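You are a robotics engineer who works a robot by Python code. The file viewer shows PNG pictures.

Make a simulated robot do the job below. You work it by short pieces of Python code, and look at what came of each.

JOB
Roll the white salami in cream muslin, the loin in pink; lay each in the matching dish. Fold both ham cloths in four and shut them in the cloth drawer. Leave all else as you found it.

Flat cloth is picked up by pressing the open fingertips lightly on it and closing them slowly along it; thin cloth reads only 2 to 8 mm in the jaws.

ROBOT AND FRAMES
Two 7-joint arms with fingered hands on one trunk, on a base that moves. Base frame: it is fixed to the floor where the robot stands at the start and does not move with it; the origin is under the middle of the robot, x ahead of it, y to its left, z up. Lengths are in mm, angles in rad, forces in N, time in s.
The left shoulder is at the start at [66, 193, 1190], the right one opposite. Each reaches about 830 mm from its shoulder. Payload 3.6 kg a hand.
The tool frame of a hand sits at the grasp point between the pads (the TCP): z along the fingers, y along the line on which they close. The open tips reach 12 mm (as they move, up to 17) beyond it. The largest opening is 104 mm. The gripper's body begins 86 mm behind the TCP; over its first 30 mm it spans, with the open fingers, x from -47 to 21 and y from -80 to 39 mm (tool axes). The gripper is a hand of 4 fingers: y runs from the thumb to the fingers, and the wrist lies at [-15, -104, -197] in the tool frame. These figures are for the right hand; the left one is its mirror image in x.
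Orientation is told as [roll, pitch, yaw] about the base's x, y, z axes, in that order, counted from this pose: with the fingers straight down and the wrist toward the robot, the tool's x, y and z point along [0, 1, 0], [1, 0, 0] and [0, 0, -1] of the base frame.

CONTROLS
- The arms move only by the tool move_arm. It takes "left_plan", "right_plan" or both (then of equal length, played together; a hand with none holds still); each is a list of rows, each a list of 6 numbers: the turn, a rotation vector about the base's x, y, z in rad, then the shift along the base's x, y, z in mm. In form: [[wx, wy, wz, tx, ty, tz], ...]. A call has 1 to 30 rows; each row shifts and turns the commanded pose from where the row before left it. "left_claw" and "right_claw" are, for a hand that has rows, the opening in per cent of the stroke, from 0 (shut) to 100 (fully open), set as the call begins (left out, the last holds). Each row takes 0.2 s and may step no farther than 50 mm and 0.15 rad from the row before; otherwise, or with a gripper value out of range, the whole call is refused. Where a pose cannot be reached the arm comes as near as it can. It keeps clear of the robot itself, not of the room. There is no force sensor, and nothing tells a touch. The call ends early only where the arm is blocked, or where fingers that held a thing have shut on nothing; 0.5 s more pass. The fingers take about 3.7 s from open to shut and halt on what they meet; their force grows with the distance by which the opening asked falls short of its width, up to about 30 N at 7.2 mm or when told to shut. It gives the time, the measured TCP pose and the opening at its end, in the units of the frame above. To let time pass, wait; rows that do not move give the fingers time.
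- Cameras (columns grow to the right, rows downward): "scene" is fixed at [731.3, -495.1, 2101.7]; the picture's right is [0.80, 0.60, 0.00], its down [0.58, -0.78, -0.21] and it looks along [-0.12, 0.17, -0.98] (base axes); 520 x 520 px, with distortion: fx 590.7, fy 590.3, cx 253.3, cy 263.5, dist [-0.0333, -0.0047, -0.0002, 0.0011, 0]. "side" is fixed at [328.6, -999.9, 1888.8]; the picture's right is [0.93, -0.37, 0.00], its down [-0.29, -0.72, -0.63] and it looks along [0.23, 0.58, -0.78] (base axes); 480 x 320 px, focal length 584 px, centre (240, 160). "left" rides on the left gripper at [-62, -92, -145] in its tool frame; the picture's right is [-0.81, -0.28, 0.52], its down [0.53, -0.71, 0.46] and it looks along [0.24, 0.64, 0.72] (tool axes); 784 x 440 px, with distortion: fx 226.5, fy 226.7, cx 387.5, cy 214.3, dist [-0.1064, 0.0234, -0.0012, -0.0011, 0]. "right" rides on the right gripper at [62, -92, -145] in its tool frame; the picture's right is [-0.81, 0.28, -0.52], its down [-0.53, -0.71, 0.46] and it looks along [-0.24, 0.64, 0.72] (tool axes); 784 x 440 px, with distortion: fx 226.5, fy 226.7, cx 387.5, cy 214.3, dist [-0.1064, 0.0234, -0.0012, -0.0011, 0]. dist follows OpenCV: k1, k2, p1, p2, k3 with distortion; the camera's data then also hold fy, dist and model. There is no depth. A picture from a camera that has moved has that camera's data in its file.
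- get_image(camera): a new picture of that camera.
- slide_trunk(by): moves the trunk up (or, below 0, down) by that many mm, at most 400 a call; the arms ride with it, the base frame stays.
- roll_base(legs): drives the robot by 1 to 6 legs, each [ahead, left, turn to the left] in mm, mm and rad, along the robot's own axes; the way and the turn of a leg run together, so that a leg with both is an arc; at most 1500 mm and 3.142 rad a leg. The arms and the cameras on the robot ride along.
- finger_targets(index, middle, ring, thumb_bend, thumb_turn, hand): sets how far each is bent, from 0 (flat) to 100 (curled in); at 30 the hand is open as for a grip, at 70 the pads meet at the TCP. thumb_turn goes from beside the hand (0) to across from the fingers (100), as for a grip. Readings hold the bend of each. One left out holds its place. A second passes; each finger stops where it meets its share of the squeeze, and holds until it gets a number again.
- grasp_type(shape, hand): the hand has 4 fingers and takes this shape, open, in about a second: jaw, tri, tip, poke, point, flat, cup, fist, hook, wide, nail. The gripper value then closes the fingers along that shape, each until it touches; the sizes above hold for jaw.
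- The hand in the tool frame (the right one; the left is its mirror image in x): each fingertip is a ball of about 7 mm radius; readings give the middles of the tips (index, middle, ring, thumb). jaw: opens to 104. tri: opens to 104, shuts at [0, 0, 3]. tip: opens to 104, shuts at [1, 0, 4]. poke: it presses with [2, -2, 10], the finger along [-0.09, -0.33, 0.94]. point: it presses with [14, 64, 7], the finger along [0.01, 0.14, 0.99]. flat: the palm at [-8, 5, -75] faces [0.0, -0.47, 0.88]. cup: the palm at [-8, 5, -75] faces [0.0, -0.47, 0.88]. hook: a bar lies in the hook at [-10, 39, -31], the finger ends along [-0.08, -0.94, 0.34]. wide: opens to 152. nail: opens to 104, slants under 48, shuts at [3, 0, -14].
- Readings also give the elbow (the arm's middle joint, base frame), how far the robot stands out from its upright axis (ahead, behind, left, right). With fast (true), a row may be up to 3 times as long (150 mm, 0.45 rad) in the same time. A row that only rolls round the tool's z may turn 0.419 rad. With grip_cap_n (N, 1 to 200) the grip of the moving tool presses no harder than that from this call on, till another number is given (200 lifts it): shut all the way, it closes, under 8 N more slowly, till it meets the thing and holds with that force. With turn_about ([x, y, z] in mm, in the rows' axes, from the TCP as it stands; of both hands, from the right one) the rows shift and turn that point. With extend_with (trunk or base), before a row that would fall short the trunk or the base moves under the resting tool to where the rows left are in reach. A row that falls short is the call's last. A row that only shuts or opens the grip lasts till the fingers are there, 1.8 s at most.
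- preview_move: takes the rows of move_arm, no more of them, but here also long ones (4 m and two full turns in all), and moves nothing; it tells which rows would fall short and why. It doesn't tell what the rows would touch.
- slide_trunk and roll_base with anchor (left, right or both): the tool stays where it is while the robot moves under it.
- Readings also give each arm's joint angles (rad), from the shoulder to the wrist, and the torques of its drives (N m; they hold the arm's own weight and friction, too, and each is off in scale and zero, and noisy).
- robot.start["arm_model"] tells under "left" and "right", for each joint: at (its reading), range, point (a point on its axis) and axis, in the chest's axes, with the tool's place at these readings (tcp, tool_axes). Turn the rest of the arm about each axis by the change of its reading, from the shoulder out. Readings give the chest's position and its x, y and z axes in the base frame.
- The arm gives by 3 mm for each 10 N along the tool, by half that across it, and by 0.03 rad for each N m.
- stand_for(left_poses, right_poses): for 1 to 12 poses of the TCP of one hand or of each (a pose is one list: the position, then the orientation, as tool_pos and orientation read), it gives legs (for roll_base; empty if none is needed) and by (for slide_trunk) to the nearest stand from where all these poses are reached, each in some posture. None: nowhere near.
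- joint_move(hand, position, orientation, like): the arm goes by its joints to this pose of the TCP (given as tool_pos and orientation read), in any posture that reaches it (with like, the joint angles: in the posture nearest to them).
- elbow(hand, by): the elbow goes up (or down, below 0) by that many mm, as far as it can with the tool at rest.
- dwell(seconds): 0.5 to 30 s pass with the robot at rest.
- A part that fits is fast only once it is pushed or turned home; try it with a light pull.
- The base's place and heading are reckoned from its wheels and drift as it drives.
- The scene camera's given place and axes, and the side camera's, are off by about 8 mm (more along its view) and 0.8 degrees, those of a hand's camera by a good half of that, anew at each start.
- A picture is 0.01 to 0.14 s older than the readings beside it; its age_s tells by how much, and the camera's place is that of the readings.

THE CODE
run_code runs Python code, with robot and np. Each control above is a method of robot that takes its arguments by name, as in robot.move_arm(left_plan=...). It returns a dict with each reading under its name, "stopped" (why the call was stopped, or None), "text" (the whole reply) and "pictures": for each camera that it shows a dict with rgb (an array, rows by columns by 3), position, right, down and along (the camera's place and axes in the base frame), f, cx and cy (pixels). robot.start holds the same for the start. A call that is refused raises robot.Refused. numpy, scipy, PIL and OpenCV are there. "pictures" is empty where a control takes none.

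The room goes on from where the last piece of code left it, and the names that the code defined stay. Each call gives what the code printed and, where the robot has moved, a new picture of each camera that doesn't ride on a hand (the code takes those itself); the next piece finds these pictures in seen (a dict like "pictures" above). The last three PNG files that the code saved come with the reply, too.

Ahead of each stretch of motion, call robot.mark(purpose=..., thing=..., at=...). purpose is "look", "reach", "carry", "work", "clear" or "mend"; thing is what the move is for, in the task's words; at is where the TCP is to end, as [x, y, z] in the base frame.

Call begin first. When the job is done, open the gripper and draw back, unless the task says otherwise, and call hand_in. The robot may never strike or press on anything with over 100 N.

Request:
begin()

```text
The code runs in /workdir/runs/start0.
time: 0.0
left_tool_pos: [491.3, 47.3, 1044.7]
left_orientation: [0.0, 0.0, 0.0]
left_opening: 103.7
left_shape: jaw
left_bend: [30.0, 30.0, 30.0, 30.0, 97.0]
left_fingertips: [[-6.1, 57.0, 3.1], [10.8, 59.1, 3.7], [28.6, 59.7, -0.3], [-0.2, -58.9, 2.1]]
left_joint angles: [1.974, 0.586, -1.328, 2.096, 0.986, -1.7, 1.4]
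left_joint torques: [19.84, -0.5, 4.67, -0.93, -0.38, 0.19, 0.11]
left_elbow: [341.0, 342.0, 1181.0]
right_tool_pos: [359.5, -326.0, 955.5]
right_orientation: [-0.003, 0.0, 0.0]
right_opening: 103.7
right_shape: jaw
right_bend: [30.0, 30.0, 30.0, 30.0, 97.0]
right_fingertips: [[5.9, 58.2, 3.0], [-11.5, 58.7, 5.2], [-28.2, 58.6, 0.2], [0.0, -59.6, 2.8]]
right_joint angles: [0.522, 2.15, -0.578, 2.508, 0.607, -0.524, 1.524]
right_joint torques: [4.79, 9.39, 4.38, -0.91, -0.32, 0.12, 0.06]
right_elbow: [80.0, -462.0, 1349.0]
trunk travel left (down, up): [-422.0, 114.0]
robot x, y, heading: [-2.3, -1.1, 0.006]
stands out: [570.0, 260.0, 410.0, 540.0]
chest position: [47.7, -0.0, 1198.7]
chest axes: [[0.8965, 0.0, -0.4431], [0.0, 1.0, 0.0], [0.4431, 0.0, 0.8965]]
at 0 s; pictures: scene, side
```

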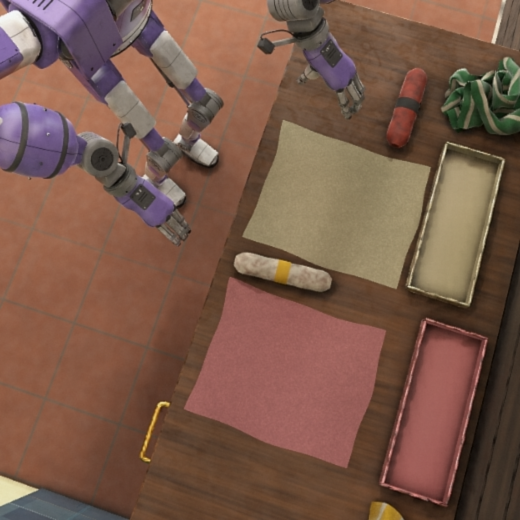

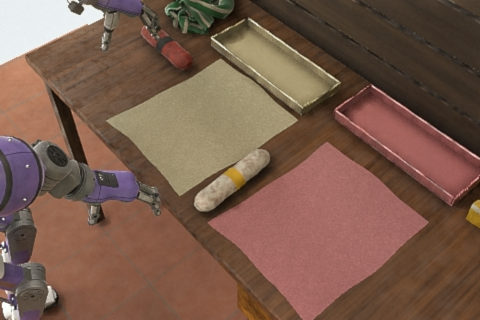

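```python
from PIL import Image
import cv2, json
print(robot.start.keys())
print(robot.start['text'][:3000])
def save(p,name,s=2):
    im=Image.fromarray(p['rgb']); im=im.resize((int(im.width*s),int(im.height*s)),Image.LANCZOS); im.save(name)
P0={}
for c in ['scene','side','left','right']:
    r=robot.get_image(camera=c)
    P0[c]=r['pictures'][c]
    print(c,{k:v for k,v in P0[c].items() if k!='rgb'})
save(P0['scene'],'scene.png',2.5); save(P0['left'],'left.png',2); save(P0['right'],'right.png',2)
print(robot.start['arm_model'])
```

```text
dict_keys(['stopped', 'text', 'time', 'left_tool_pos', 'left_orientation', 'left_opening', 'left_shape', 'left_bend', 'left_fingertips', 'left_joint angles', 'left_joint torques', 'left_elbow', 'right_tool_pos', 'right_orientation', 'right_opening', 'right_shape', 'right_bend', 'right_fingertips', 'right_joint angles', 'right_joint torques', 'right_elbow', 'trunk travel left (down, up)', 'robot x, y, heading', 'stands out', 'chest position', 'chest axes', 'pictures', 'arm_model'])
time: 0.0
left_tool_pos: [491.3, 47.3, 1044.7]
left_orientation: [0.0, 0.0, 0.0]
left_opening: 103.7
left_shape: jaw
left_bend: [30.0, 30.0, 30.0, 30.0, 97.0]
left_fingertips: [[-6.1, 57.0, 3.1], [10.8, 59.1, 3.7], [28.6, 59.7, -0.3], [-0.2, -58.9, 2.1]]
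left_joint angles: [1.974, 0.586, -1.328, 2.096, 0.986, -1.7, 1.4]
left_joint torques: [19.84, -0.5, 4.67, -0.93, -0.38, 0.19, 0.11]
left_elbow: [341.0, 342.0, 1181.0]
right_tool_pos: [359.5, -326.0, 955.5]
right_orientation: [-0.003, 0.0, 0.0]
right_opening: 103.7
right_shape: jaw
right_bend: [30.0, 30.0, 30.0, 30.0, 97.0]
right_fingertips: [[5.9, 58.2, 3.0], [-11.5, 58.7, 5.2], [-28.2, 58.6, 0.2], [0.0, -59.6, 2.8]]
right_joint angles: [0.522, 2.15, -0.578, 2.508, 0.607, -0.524, 1.524]
right_joint torques: [4.79, 9.39, 4.38, -0.91, -0.32, 0.12, 0.06]
right_elbow: [80.0, -462.0, 1349.0]
trunk travel left (down, up): [-422.0, 114.0]
robot x, y, heading: [-2.3, -1.1, 0.006]
stands out: [570.0, 260.0, 410.0, 540.0]
chest position: [47.7, -0.0, 1198.7]
chest axes: [[0.8965, 0.0, -0.4431], [0.0, 1.0, 0.0], [0.4431, 0.0, 0.8965]]
scene {'position': array([ 731.3, -495.1, 2101.7]), 'right': array([0.8019, 0.5974, 0.    ]), 'down': array([ 0.5842, -0.7842, -0.2092]), 'along': array([-0.125 ,  0.1678, -0.9779]), 'f': 590.7, 'cx': 253.3, 'cy': 263.5, 'fy': 590.3, 'dist': array([-0.0333, -0.0047, -0.0002,  0.0011,  0.    ]), 'model': 'radial', 'age_s': 0.105}
side {'position': array([ 328.6, -999.9, 1888.8]), 'right': array([ 0.9286, -0.3711,  0.    ]), 'down': array([-0.2887, -0.7224, -0.6283]), 'along': array([ 0.2332,  0.5834, -0.778 ]), 'f': 584.4, 'cx': 240.0, 'cy': 160.0, 'age_s': 0.088}
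left {'position': array([ 400.3,  -15.1, 1189.7]), 'right': array([-0.2741, -0.8112, -0.5165]), 'down': array([-0.7141,  0.5314, -0.4557]), 'along': array([ 0.6442,  0.2439, -0.725 ]), 'f': 226.5, 'cx': 387.5, 'cy': 214.3, 'fy': 226.7, 'dist': array([-0.1064,  0.0234, -0.0012, -0.0011,  0.    ]), 'model': 'radial', 'age_s': 0.103}
right {'position': array([ 266.7, -262.5, 1101. ]), 'right': array([ 0.2766, -0.8082,  0.5199]), 'down': array([-0.7126, -0.5354, -0.4534]), 'along': array([ 0.6447, -0.2451, -0.724 ]), 'f': 226.5, 'cx': 387.5, 'cy': 214.3, 'fy': 226.7, 'dist': array([-0.1064,  0.0234, -0.0012, -0.0011,  0.    ]), 'model': 'radial', 'age_s': 0.113}
{'left': {'at': [1.97327, 0.58591, -1.32872, 2.09614, 0.98594, -1.69978, 1.3994], 'range': [[-1.15192, 2.96706], [-0.40143, 2.56563], [-2.56563, 2.56563], [0.03491, 2.51327], [-2.86234, 2.86234], [-2.00713, 2.00713], [-3.00197, 3.00197]], 'point': [[20.0, 124.6, 0.0], [20.0, 192.6, 0.0], [91.8, 244.4, 30.5], [270.9, 341.5, 114.4], [292.5, 253.6, 148.2], [285.0, 62.2, 189.1], [334.1, 62.2, 164.4]], 'axis': [[0.0, -1.0, 0.0], [-0.3917, 0.0, 0.9201], [-0.7667, -0.5529, -0.3263], [0.5022, -0.1997, -0.8414], [0.0384, 0.9772, -0.209], [-0.4431, -0.1708, -0.8801], [-0.8932, -0.0002, 0.4497]], 'slides': [False, False, False, False, False, False, False], 'tcp': [466.0, 47.3, 58.5], 'tool_axes': [[-0.0003, 1.0, -0.0002], [0.8967, 0.0004, 0.4427], [0.4427, 0.0, -0.8967]]}, 'right': {'at': [0.52203, 2.15025, -0.57823, 2.50856, 0.6079, -0.52308, 1.52437], 'range': [[-1.15192, 2.96706], [-0.40143, 2.56563], [-2.56563, 2.56563], [0.03491, 2.51327], [-2.86234, 2.86234], [-2.00713, 2.00713], [-3.00197, 3.00197]], 'point': [[20.0, -124.6, 0.0], [20.0, -192.6, 0.0], [-5.6, -270.9, 44.4], [-37.4, -462.4, 148.7], [52.6, -438.0, 123.3], [206.3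, -340.6, 50.8], [255.4, -340.7, 26.1]], 'axis': [[0.0, -1.0, 0.0], [-0.8668, 0.0, -0.4987], [-0.273, -0.8368, 0.4746], [0.1243, 0.4585, 0.8799], [0.7845, 0.4976, -0.3701], [0.449, -0.0442, 0.8924], [0.8933, -0.0017, -0.4495]], 'slides': [False, False, False, False, False, False, False], 'tcp': [387.3, -326.0, -79.8], 'tool_axes': [[0.0005, 1.0, -0.0027], [0.8966, 0.0007, 0.4429], [0.4429, -0.0027, -0.8966]]}}
at 0 s; pictures: scene.png, left.png, right.png
```

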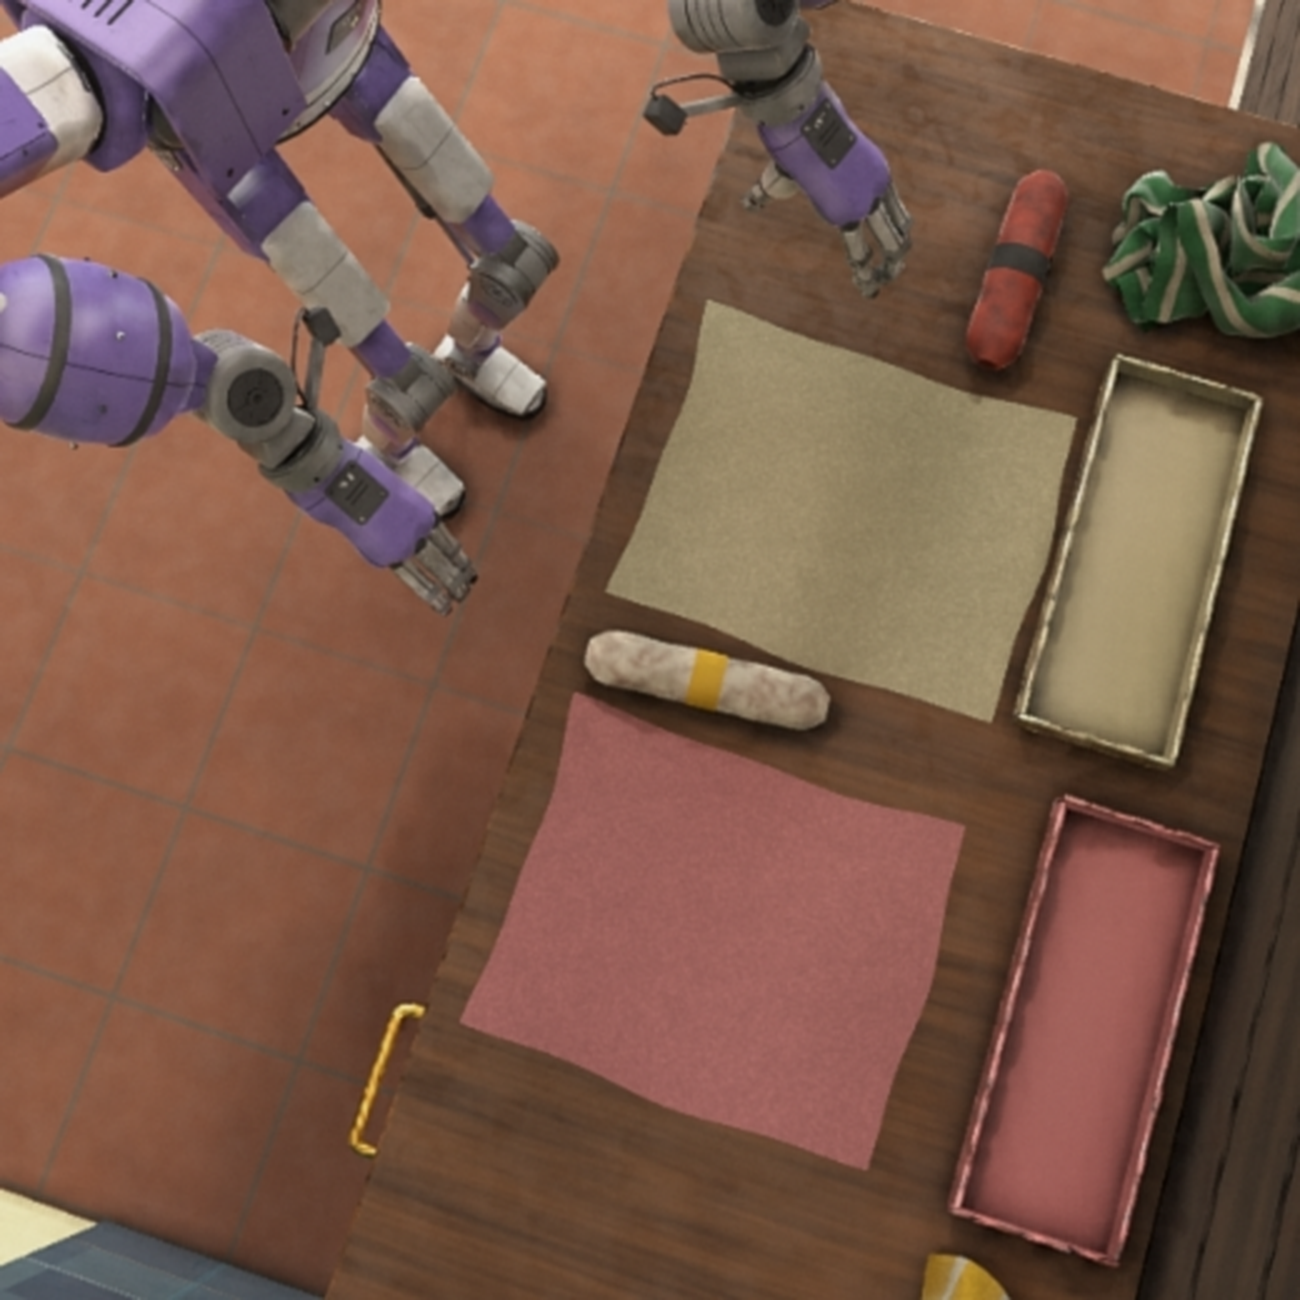

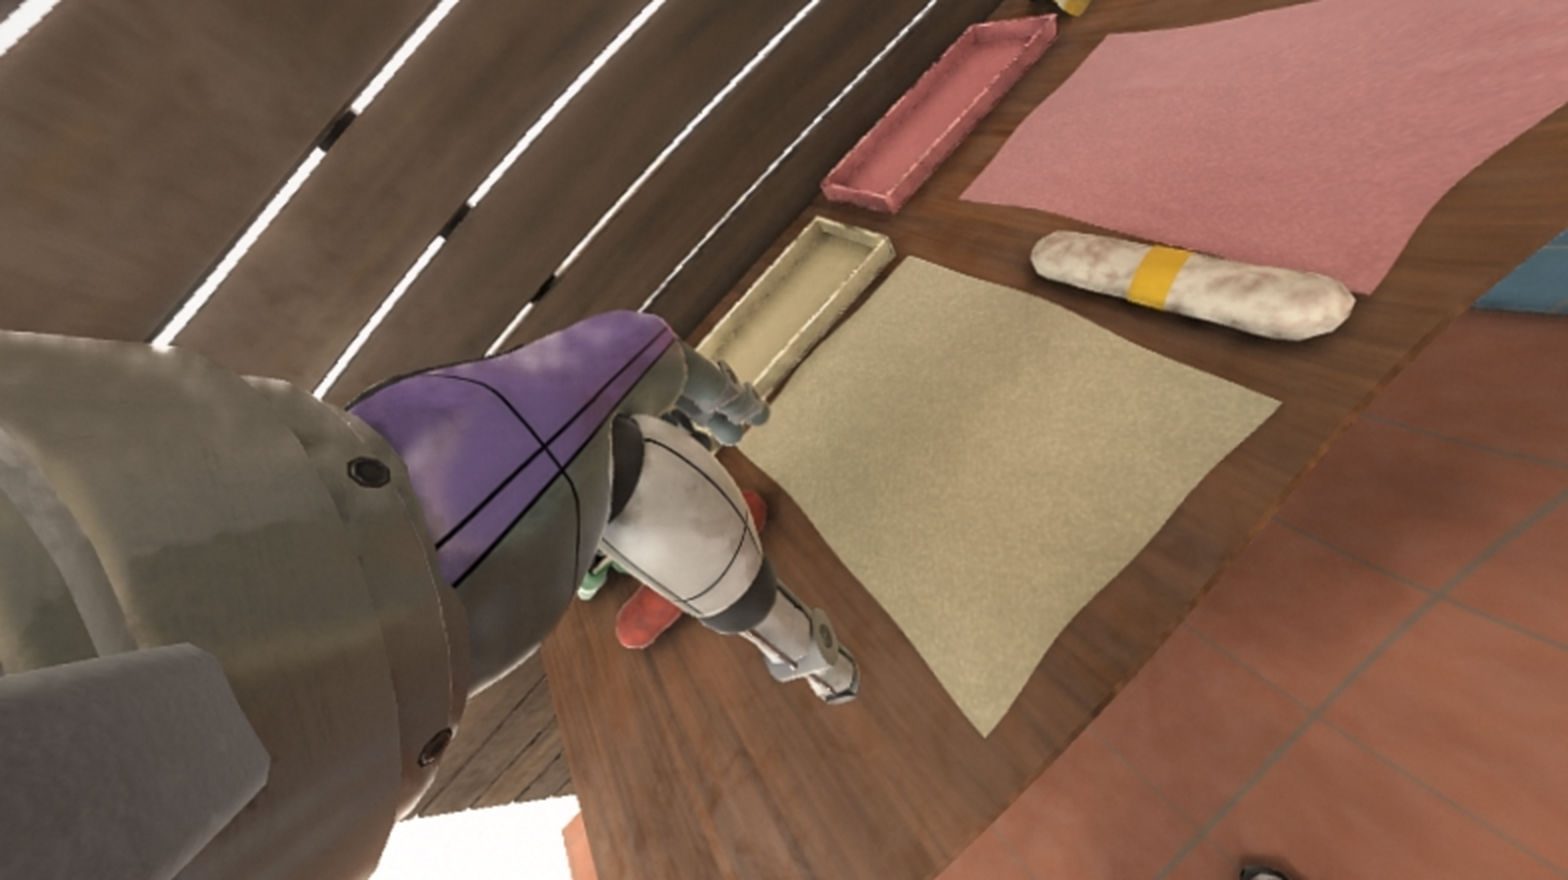

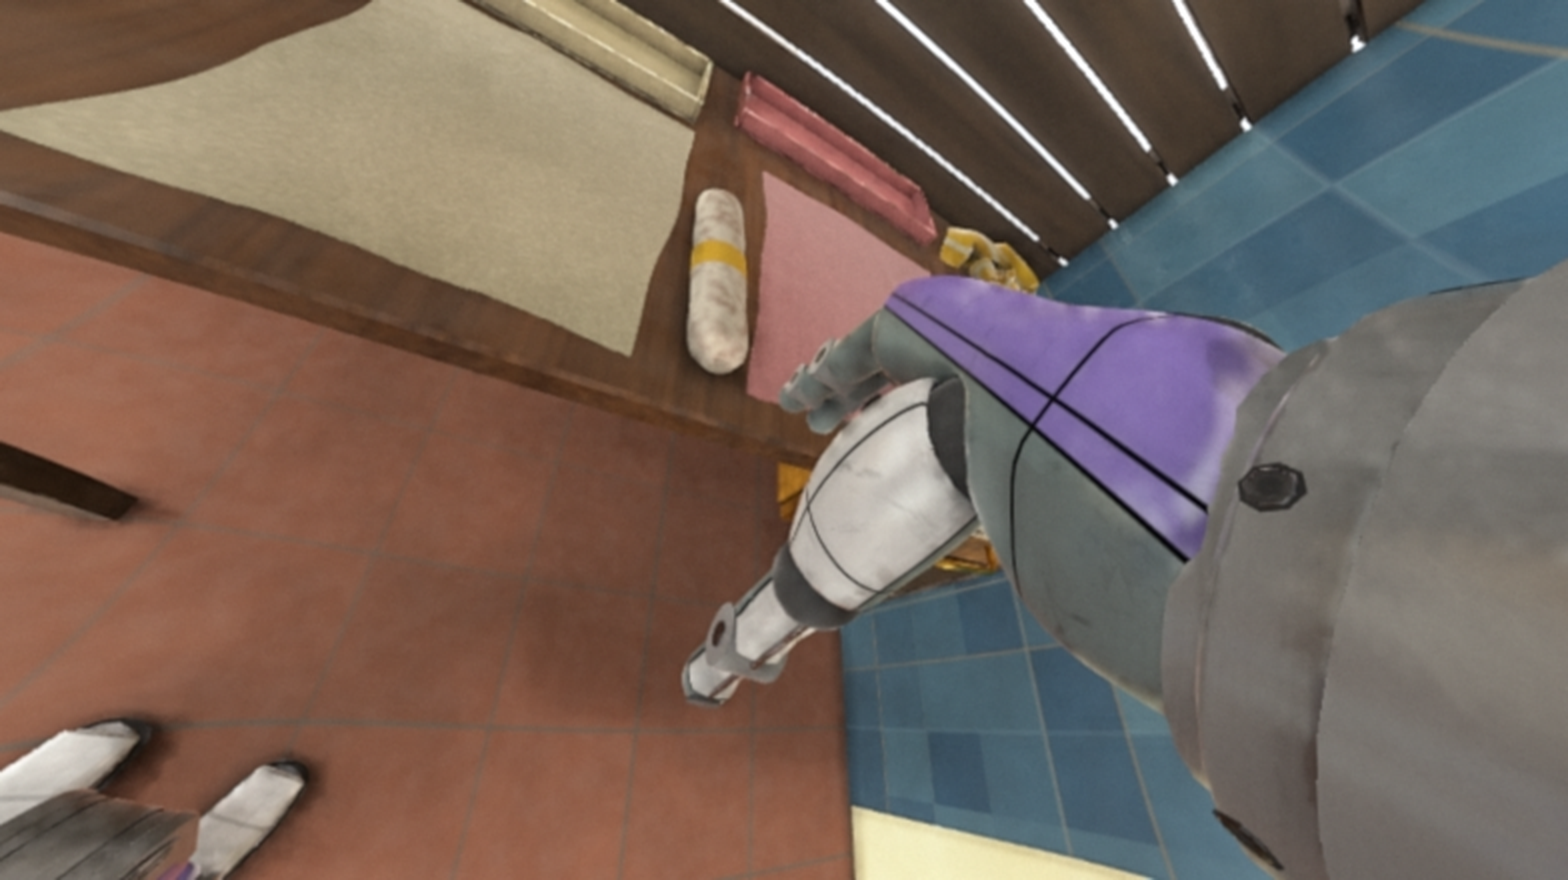

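```python
save(P0['side'],'side.png',3)
def K(p): return np.array([[p['f'],0,p['cx']],[0,p.get('fy',p['f']),p['cy']],[0,0,1.]])
def D(p): return np.array(p.get('dist',np.zeros(5)),float)
def Rm(p): return np.array([p['right'],p['down'],p['along']],float)
def ray(p,uv):
    n=cv2.undistortPointsIter(np.array([[uv]],float),K(p),D(p),None,None,(cv2.TERM_CRITERIA_COUNT|cv2.TERM_CRITERIA_EPS,100,1e-9))[0,0]
    d=Rm(p).T@np.array([n[0],n[1],1.]); return np.array(p['position'],float),d/np.linalg.norm(d)
def onz(p,uv,z):
    o,d=ray(p,uv); return o+d*(z-o[2])/d[2]
def proj(p,X):
    X=np.atleast_2d(np.array(X,float)); c=(X-p['position'])@Rm(p).T
    uv,_=cv2.projectPoints(c,np.zeros(3),np.zeros(3),K(p),D(p)); return uv[:,0]
def tri(obs):
    A=np.zeros((3,3));b=np.zeros(3);rs=[]
    for p,uv in obs:
        o,d=ray(p,uv);M=np.eye(3)-np.outer(d,d);A+=M;b+=M@o;rs.append((o,d))
    X=np.linalg.solve(A,b)
    return X,[round(float(np.linalg.norm(np.cross(X-o,d))),1) for o,d in rs]
np.set_printoptions(precision=1,suppress=True,linewidth=160)
def crop(p,box,name,s=6,step=10):
    from PIL import ImageDraw
    x0,y0,x1,y1=box
    im=Image.fromarray(p['rgb']).crop(box).resize((int((x1-x0)*s),int((y1-y0)*s)),Image.BICUBIC)
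    d=ImageDraw.Draw(im)
    for x in range((x0//step+1)*step,x1,step):
        X=(x-x0+.5)*s; d.line([X,0,X,8],fill='white'); d.text((X+2,8),str(x),fill='white')
    for y in range((y0//step+1)*step,y1,step):
        Y=(y-y0+.5)*s; d.line([0,Y,8,Y],fill='white'); d.text((10,Y-5),str(y),fill='white')
    im.save(name)
```

```text
at 0 s; pictures: side.png
```

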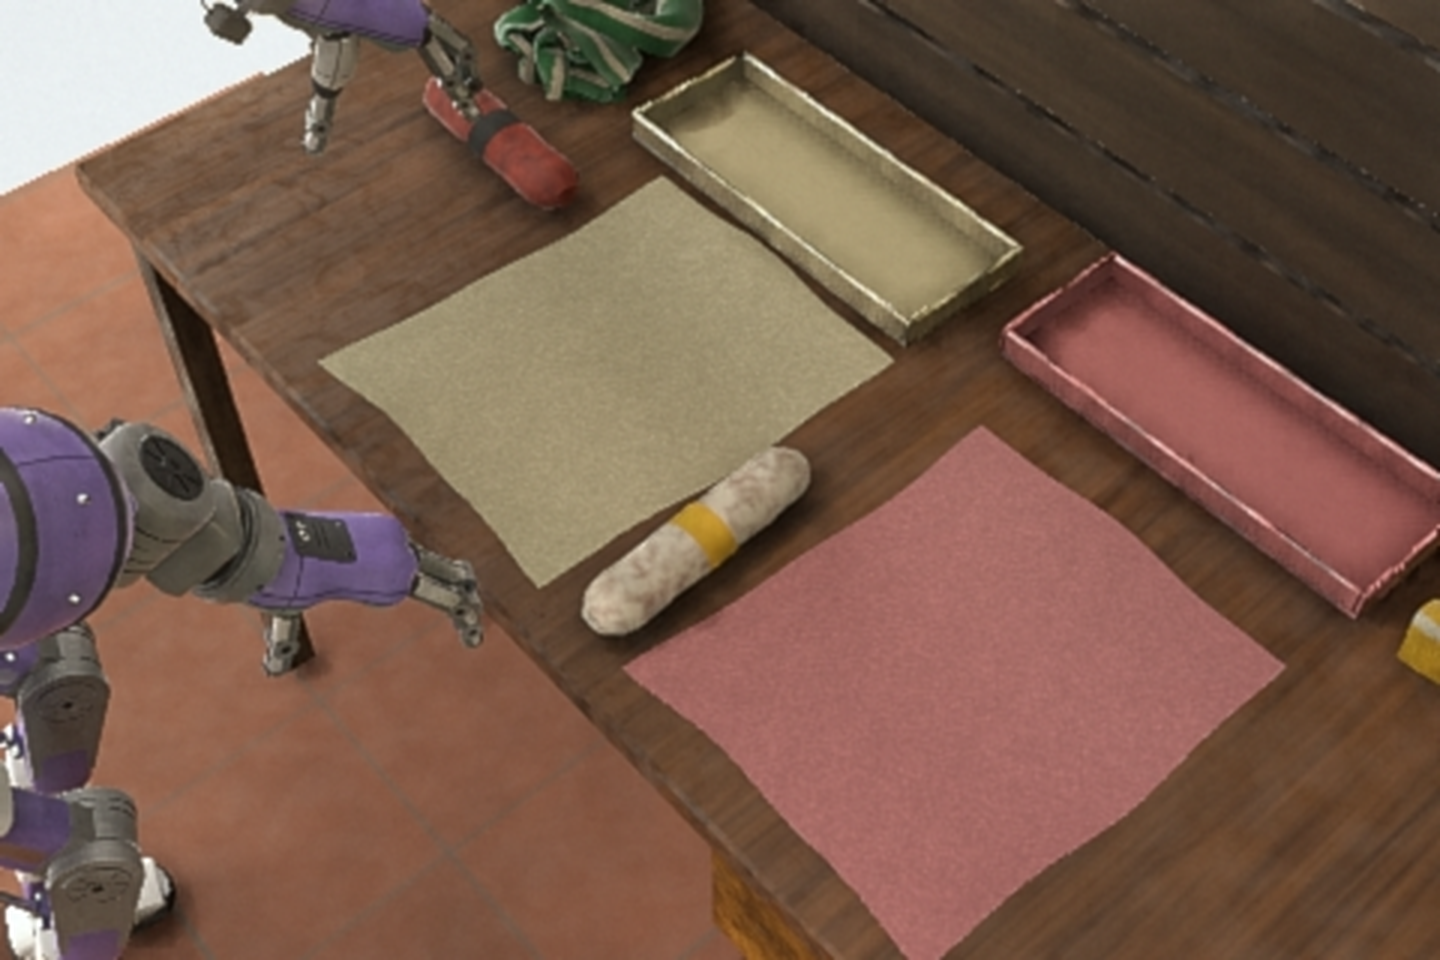

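```python
def u(x,y,s): return ((x+.5)/s-.5,(y+.5)/s-.5)
S={'scene':2.5,'side':3,'left':2,'right':2}
corr={
'C_NL':dict(scene=(708,299),side=(319,362),left=(986,738)),
'C_FL':dict(scene=(1077,418),side=(663,177)),
'C_FR':dict(scene=(992,721),side=(893,361),left=(909,256),right=(695,130)),
'C_NR':dict(scene=(607,591),side=(539,588),left=(1282,403),right=(631,356)),
'P_NL':dict(scene=(576,693),side=(623,667),left=(1371,293),right=(748,393)),
'P_FL':dict(scene=(966,827),side=(982,425),left=(959,198),right=(763,171)),
'P_FR':dict(scene=(867,1169),side=(1286,665),left=(1107,35)),
'cd_FR':dict(scene=(1172,765),side=(1020,249),left=(818,218),right=(713,62)),
'cd_NR':dict(scene=(1018,714),side=(908,322),left=(889,238)),
'cd_FL':dict(scene=(1260,398),side=(744,54)),
'cd_NL':dict(scene=(1118,357),side=(635,111)),
'pd_FL':dict(scene=(1217,847),side=(1113,256),left=(823,185),right=(748,74)),
'pd_NL':dict(scene=(1062,797),side=(1004,332),left=(893,197)),
'pd_NR':dict(scene=(952,1209),side=(1360,594),left=(1056,17)),
}
for k,v in corr.items():
    print(k,*tri([(P0[c],u(*xy,S[c])) for c,xy in v.items()]))
    if 'left' in v and 'right' in v: print('    hands only',*tri([(P0[c],u(*xy,S[c])) for c,xy in v.items() if c in('left','right')]))
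from scipy.spatial.transform import Rotation as Rot
R0=np.array([[0,1,0],[1,0,0],[0,0,-1.]]).T
def Rtool(rpy): return Rot.from_euler('xyz',rpy).as_matrix()@R0
def tips(r,h): return np.array(r[h+'_tool_pos'])+np.array(r[h+'_fingertips'])@Rtool(r[h+'_orientation']).T
for h in['left','right']:
    T=tips(robot.start,h); print(h,T)
    for c in S: print(c,((proj(P0[c],T)+.5)*S[c]).tolist().__repr__()[:0],((proj(P0[c],T)+.5)*S[c]).round().tolist())
```

```text
C_NL [397.4  56.2 797.3] [13.0, 11.7, 4.4]
C_FL [750.4 172.6 792.8] [11.1, 11.1]
C_FR [ 843.2 -125.   821.3] [12.1, 13.8, 1.5, 13.2]
    hands only [ 821.3 -120.7  840. ] [2.1, 2.1]
C_NR [ 497.5 -235.4  814.1] [12.0, 12.1, 5.8, 9.5]
    hands only [ 489.8 -229.4  831.8] [1.9, 1.9]
P_NL [ 532.5 -328.4  817. ] [11.4, 12.6, 5.2, 6.6]
    hands only [ 525.5 -321.1  831. ] [1.6, 1.6]
P_FL [ 879.  -216.5  819.9] [10.2, 12.3, 0.6, 10.3]
    hands only [ 861.5 -210.   834.3] [0.8, 0.8]
P_FR [ 976.1 -506.   818.9] [5.2, 9.3, 4.9]
cd_FR [986.5 -70.9 850.1] [12.8, 13.3, 2.9, 12.5]
    hands only [963.5 -68.  865.2] [3.4, 3.4]
cd_NR [ 858.7 -116.5  842.6] [7.7, 9.6, 2.8]
cd_FL [875.  276.5 823.9] [11.8, 11.8]
cd_NL [746.3 229.4 828. ] [12.6, 12.6]
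pd_FL [1056.9 -106.7  847.1] [11.8, 12.0, 1.3, 11.1]
    hands only [1032.9 -103.   861. ] [1.9, 1.9]
pd_NL [ 928.  -155.5  841.5] [8.5, 9.7, 2.4]
pd_NR [1044.  -487.9  845.9] [6.1, 9.1, 4.4]
left [[ 548.3   41.2 1041.6]
 [ 550.4   58.1 1041. ]
 [ 551.    75.9 1045. ]
 [ 432.4   47.1 1042.6]]
scene  [[857.0, 269.0], [872.0, 255.0], [886.0, 236.0], [741.0, 182.0]]
side  [[479.0, 105.0], [475.0, 91.0], [469.0, 73.0], [325.0, 136.0]]
left  [[756.0, 412.0], [728.0, 429.0], [695.0, 443.0], [827.0, 667.0]]
right  [[-42.0, -956.0], [-229.0, -1214.0], [-630.0, -1820.0], [-14616.0, -16460.0]]
right [[ 417.7 -320.1  952.5]
 [ 418.2 -337.5  950.3]
 [ 418.1 -354.2  955.4]
 [ 299.9 -326.   952.7]]
scene  [[453.0, 561.0], [440.0, 579.0], [426.0, 593.0], [335.0, 484.0]]
side  [[462.0, 591.0], [471.0, 613.0], [477.0, 628.0], [286.0, 654.0]]
left  [[5218.0, -386.0], [6755.0, -760.0], [10836.0, -1798.0], [3614691.0, 130584.0]]
right  [[799.0, 410.0], [825.0, 431.0], [857.0, 444.0], [725.0, 666.0]]
at 0 s; pictures: none, as the robot has not moved
```

```python
from PIL import ImageDraw
def cropm(p,box,s,pts=None,step=10,rad=None):
    x0,y0,x1,y1=box
    im=Image.fromarray(p['rgb']).crop(box).resize((int((x1-x0)*s),int((y1-y0)*s)),Image.BICUBIC)
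    d=ImageDraw.Draw(im)
    for x in range((x0//step+1)*step,x1,step):
        X=(x-x0+.5)*s; d.line([X,0,X,8],fill='white'); d.text((X+2,8),str(x),fill='white')
    for y in range((y0//step+1)*step,y1,step):
        Y=(y-y0+.5)*s; d.line([0,Y,8,Y],fill='white'); d.text((10,Y-5),str(y),fill='white')
    if pts is not None and len(pts):
        pts=np.atleast_2d(pts)
        for X,(a,b) in zip(pts,proj(p,pts)):
            r=3 if rad is None else rad*p['f']/((X-p['position'])@p['along'])*s
            A=(a-x0+.5)*s;B=(b-y0+.5)*s
            if abs(A)<1e4 and abs(B)<1e4 and r>0: d.ellipse([A-r,B-r,A+r,B+r],outline='cyan')
    return im
def grid(ims,name,cols=2):
    w=max(i.width for i in ims);h=max(i.height for i in ims)
    rows=(len(ims)+cols-1)//cols
    G=Image.new('RGB',(w*cols,h*rows))
    for k,i in enumerate(ims): G.paste(i,((k%cols)*w,(k//cols)*h))
    G.save(name)
TL=tips(robot.start,'left');TR=tips(robot.start,'right')
grid([cropm(P0['scene'],(285,55,375,125),8,TL,rad=7),cropm(P0['scene'],(115,185,205,255),8,TR,rad=7),cropm(P0['side'],(85,0,175,70),8,TL,rad=7),cropm(P0['side'],(80,165,170,235),8,TR,rad=7)],'a.png')
grid([cropm(P0['left'],(320,170,450,370),5,TL,rad=7),cropm(P0['right'],(325,160,455,370),5,TR,rad=7)],'b.png')
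```

```text
at 0 s; pictures: a.png, b.png
```

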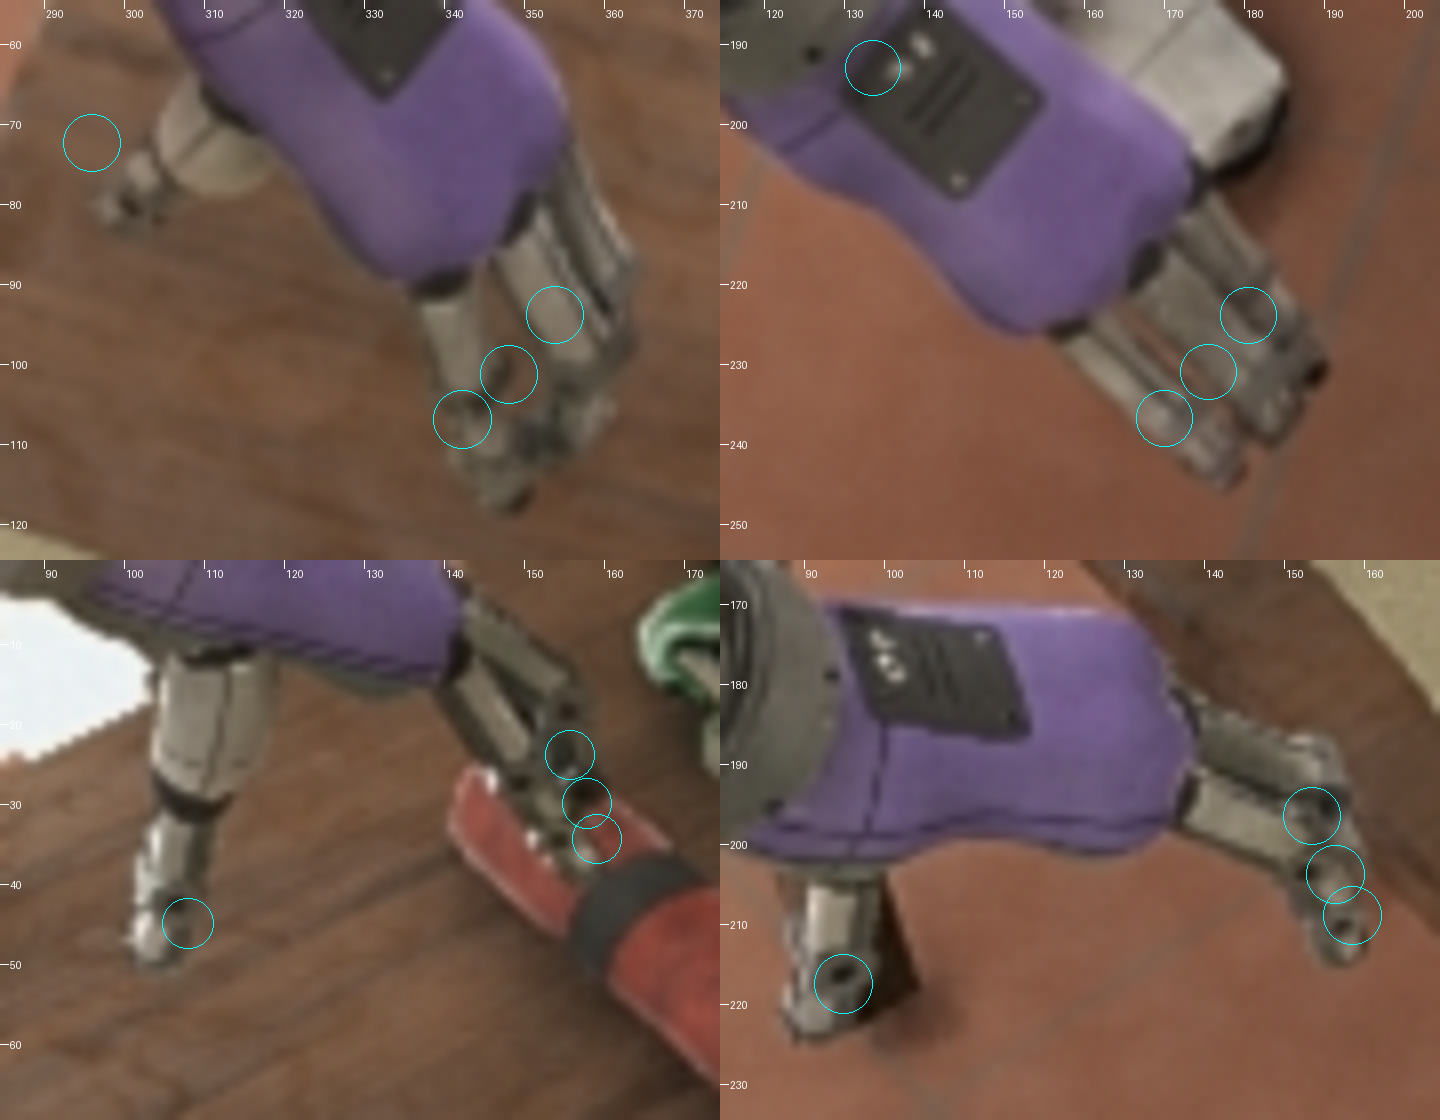

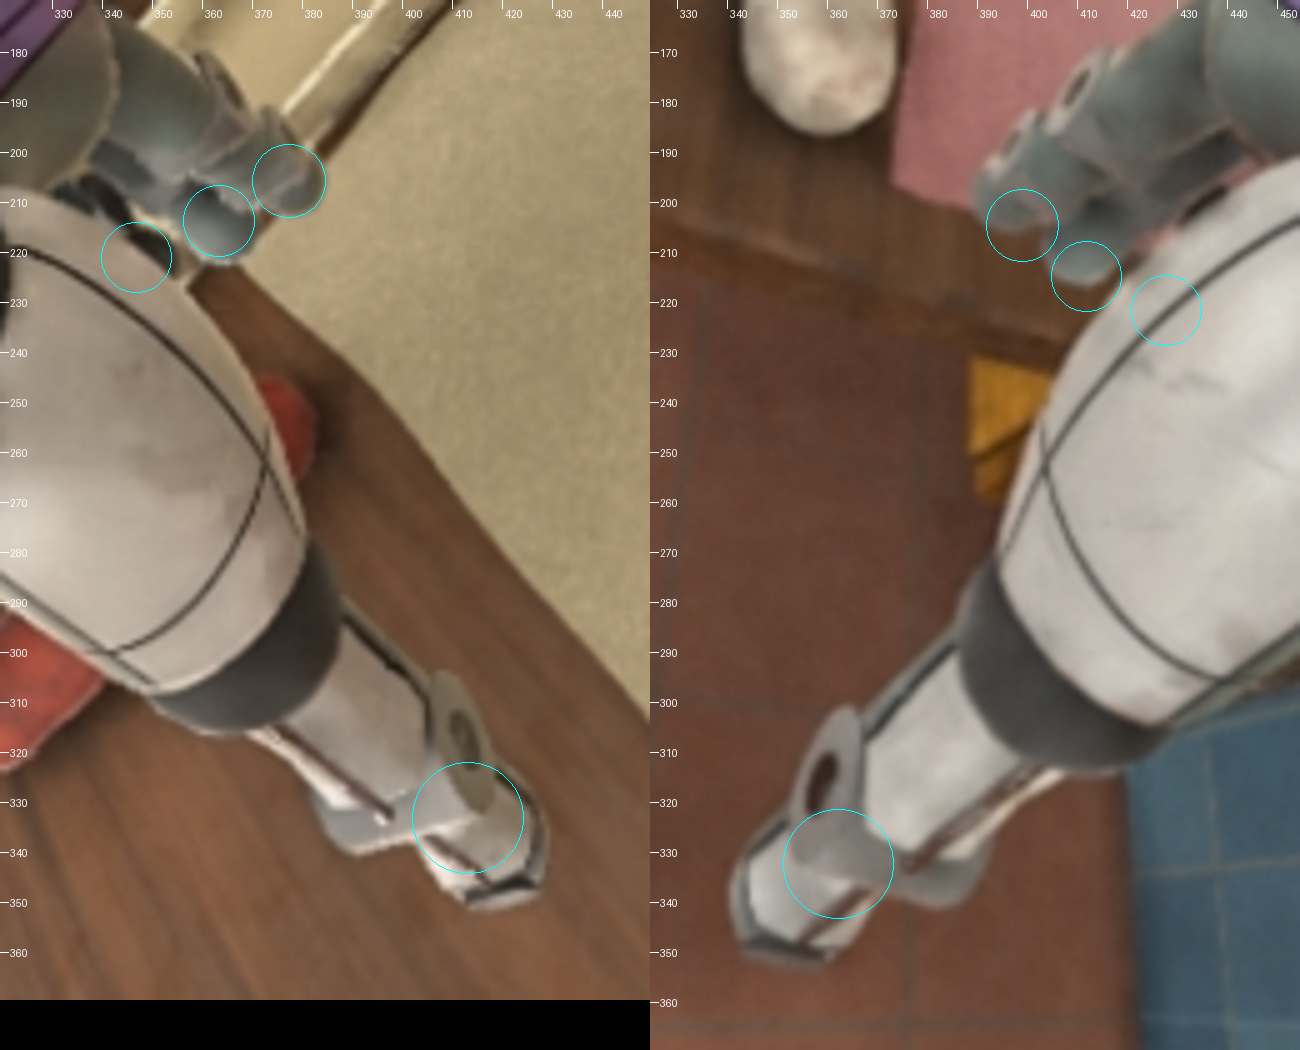

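```python
from scipy.optimize import least_squares
CAMS=['scene','side','left','right']
def adj(p,d):
    q=dict(p);R=Rm(p)
    U,_,Vt=np.linalg.svd(R);R=U@Vt
    R2=Rot.from_rotvec(d[:3]).as_matrix()@R
    q['right'],q['down'],q['along']=R2
    q['position']=np.array(p['position'])+R.T@d[3:6]
    return q
OBS=[] # (pointname, cam, picture, uv, sigma)
for k,v in corr.items():
    for c,xy in v.items(): OBS.append((k,c,P0[c],u(*xy,S[c]),0.6 if k[0] in 'CP' else 1.2))
KNOWN=[('scene',P0['scene'],TL[0],(346.5,114),2),('scene',P0['scene'],TL[3],(301,80),2),('side',P0['side'],TL[3],(106,46.5),1.5),('side',P0['side'],TR[3],(93,220),1.5),('side',P0['side'],TR[2],(156.5,211.5),1.5),
('left',P0['left'],TL[0],(377,205),2.5),('left',P0['left'],TL[1],(363.5,215),2.5),('right',P0['right'],TR[0],(396,199.5),2.5),('right',P0['right'],TR[1],(411.5,210),2.5)]
def BA(OBS,KNOWN,ontable=lambda k:k[:2] in('C_','P_') or k.startswith('T_'),ztab=None):
    names=sorted({o[0] for o in OBS})
    X0=np.array([tri([(o[2],o[3]) for o in OBS if o[0]==k])[0] for k in names])
    def res(x):
        d=x[:24].reshape(4,6);zt=x[24];X=x[25:].reshape(-1,3);r=[]
        for k,c,p,uv,s in OBS: r+=list((proj(adj(p,d[CAMS.index(c)]),X[names.index(k)])[0]-uv)/s)
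        for c,p,Y,uv,s in KNOWN: r+=list((proj(adj(p,d[CAMS.index(c)]),Y)[0]-uv)/s)
        for i,c in enumerate(CAMS):
            f=1 if i<2 else .55
            r+=list(d[i,:3]/(0.010*f))+list(d[i,3:]/(np.array([6,6,12])*f*(1 if i<2 else .7)))
        for k,x_ in zip(names,X):
            if ontable(k): r.append((x_[2]-zt)/0.7)
        if ztab: r.append((zt-ztab)/1.0)
        return np.array(r)
    sol=least_squares(res,np.r_[np.zeros(24),830,X0.ravel()],x_scale='jac',loss='soft_l1',f_scale=2)
    cov=np.linalg.inv(sol.jac.T@sol.jac)
    d=sol.x[:24].reshape(4,6)
    print('cost',sol.cost,'zt',sol.x[24],'+-',cov[24,24]**.5)
    for i,c in enumerate(CAMS): print(c,np.degrees(d[i,:3]).round(2).tolist(),d[i,3:])
    return {c:d[i] for i,c in enumerate(CAMS)},sol.x[24],dict(zip(names,sol.x[25:].reshape(-1,3)))
CAL,ZT,PTS=BA(OBS,KNOWN)
for k,v in PTS.items(): print(k,v)
```

```text
cost 14.609033038013047 zt 821.0157927596134 +- 2.5245631831880613
scene [-0.44, 0.49, 0.31] [ -0.2  -2.7 -12.4]
side [-0.38, -0.2, -0.08] [-0.2  1.8  5. ]
left [-0.05, 0.02, -0.48] [0.2 0.3 0.5]
right [0.47, -0.11, 0.35] [1.5 2.9 7.5]
C_FL [741.3 160.5 821. ]
C_FR [ 838.2 -125.1  821.2]
C_NL [395.1  50.6 821. ]
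C_NR [ 492.  -235.3  820.6]
P_FL [ 873.1 -216.5  820.9]
P_FR [ 970.2 -503.1  821.1]
P_NL [ 526.8 -327.5  821.3]
cd_FL [864.1 263.6 850.8]
cd_FR [982.2 -71.  849.1]
cd_NL [737.5 216.6 855.3]
cd_NR [ 851.4 -115.2  850.3]
pd_FL [1052.6 -106.8  845.8]
pd_NL [ 921.3 -153.6  848.2]
pd_NR [1038.1 -485.2  848.2]
at 0 s; pictures: none, as the robot has not moved
```

```python
def cal(p,c): 
    q=adj(p,CAL[c]); return q
def pic(c):
    return cal(robot.get_image(camera=c)['pictures'][c],c)
# table frame: a = depth (away from the robot), b = along the table to the left
TH=np.radians(18.6); 
def ortho(p,z,ar,br,s=1.0,th=None,step=50,marks=None):
    th=TH if th is None else th
    ea=np.array([np.cos(th),np.sin(th),0]);eb=np.array([-np.sin(th),np.cos(th),0])
    A=np.arange(ar[1],ar[0],-1/s);B=np.arange(br[1],br[0],-1/s)
    X=A[:,None,None]*ea+B[None,:,None]*eb+np.array([0,0,z])
    c=(X-p['position'])@Rm(p).T
    x=c[...,0]/c[...,2];y=c[...,1]/c[...,2];r2=x*x+y*y;k=D(p)
    f=1+k[0]*r2+k[1]*r2**2+k[4]*r2**3
    xd=x*f+2*k[2]*x*y+k[3]*(r2+2*x*x);yd=y*f+k[2]*(r2+2*y*y)+2*k[3]*x*y
    U=xd*p['f']+p['cx'];V=yd*p.get('fy',p['f'])+p['cy']
    bad=(c[...,2]<=0)|(r2>(6 if p['f']<300 else 1));U[bad]=-9;V[bad]=-9
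    im=Image.fromarray(cv2.remap(p['rgb'],U.astype('f4'),V.astype('f4'),cv2.INTER_CUBIC))
    d=ImageDraw.Draw(im,'RGBA')
    for a in range(int(np.ceil(ar[0]/step))*step,int(ar[1]),step):
        Y=(ar[1]-a)*s; d.line([0,Y,im.width,Y],fill=(255,255,255,45)); d.text((2,Y-11),str(a),fill='yellow')
    for b in range(int(np.ceil(br[0]/step))*step,int(br[1]),step):
        Xp=(br[1]-b)*s; d.line([Xp,0,Xp,im.height],fill=(255,255,255,45)); d.text((Xp+2,2),str(b),fill='yellow')
    if marks is not None:
        for m in marks:
            Xp=(br[1]-m[1])*s;Y=(ar[1]-m[0])*s;d.ellipse([Xp-4,Y-4,Xp+4,Y+4],outline='cyan')
    return im
Q0={c:cal(P0[c],c) for c in CAMS}
e1=onz(Q0['scene'],u(700,215,2.5),ZT);e2=onz(Q0['scene'],u(328,1299,2.5),ZT);print(e1,e2,np.degrees(np.arctan2(e2[0]-e1[0],e1[1]-e2[1])))
ortho(Q0['scene'],ZT,(200,1150),(-1400,400),0.9).save('a.png')
ortho(Q0['right'],ZT,(200,1150),(-1700,400),0.75).save('b.png')
ortho(Q0['left'],ZT,(200,1150),(-1400,400),0.9).save('c.png')
```

```text
[336.4 116.9 821. ] [ 675.1 -856.1  821. ] 19.192016398489347
at 0 s; pictures: a.png, b.png, c.png
```

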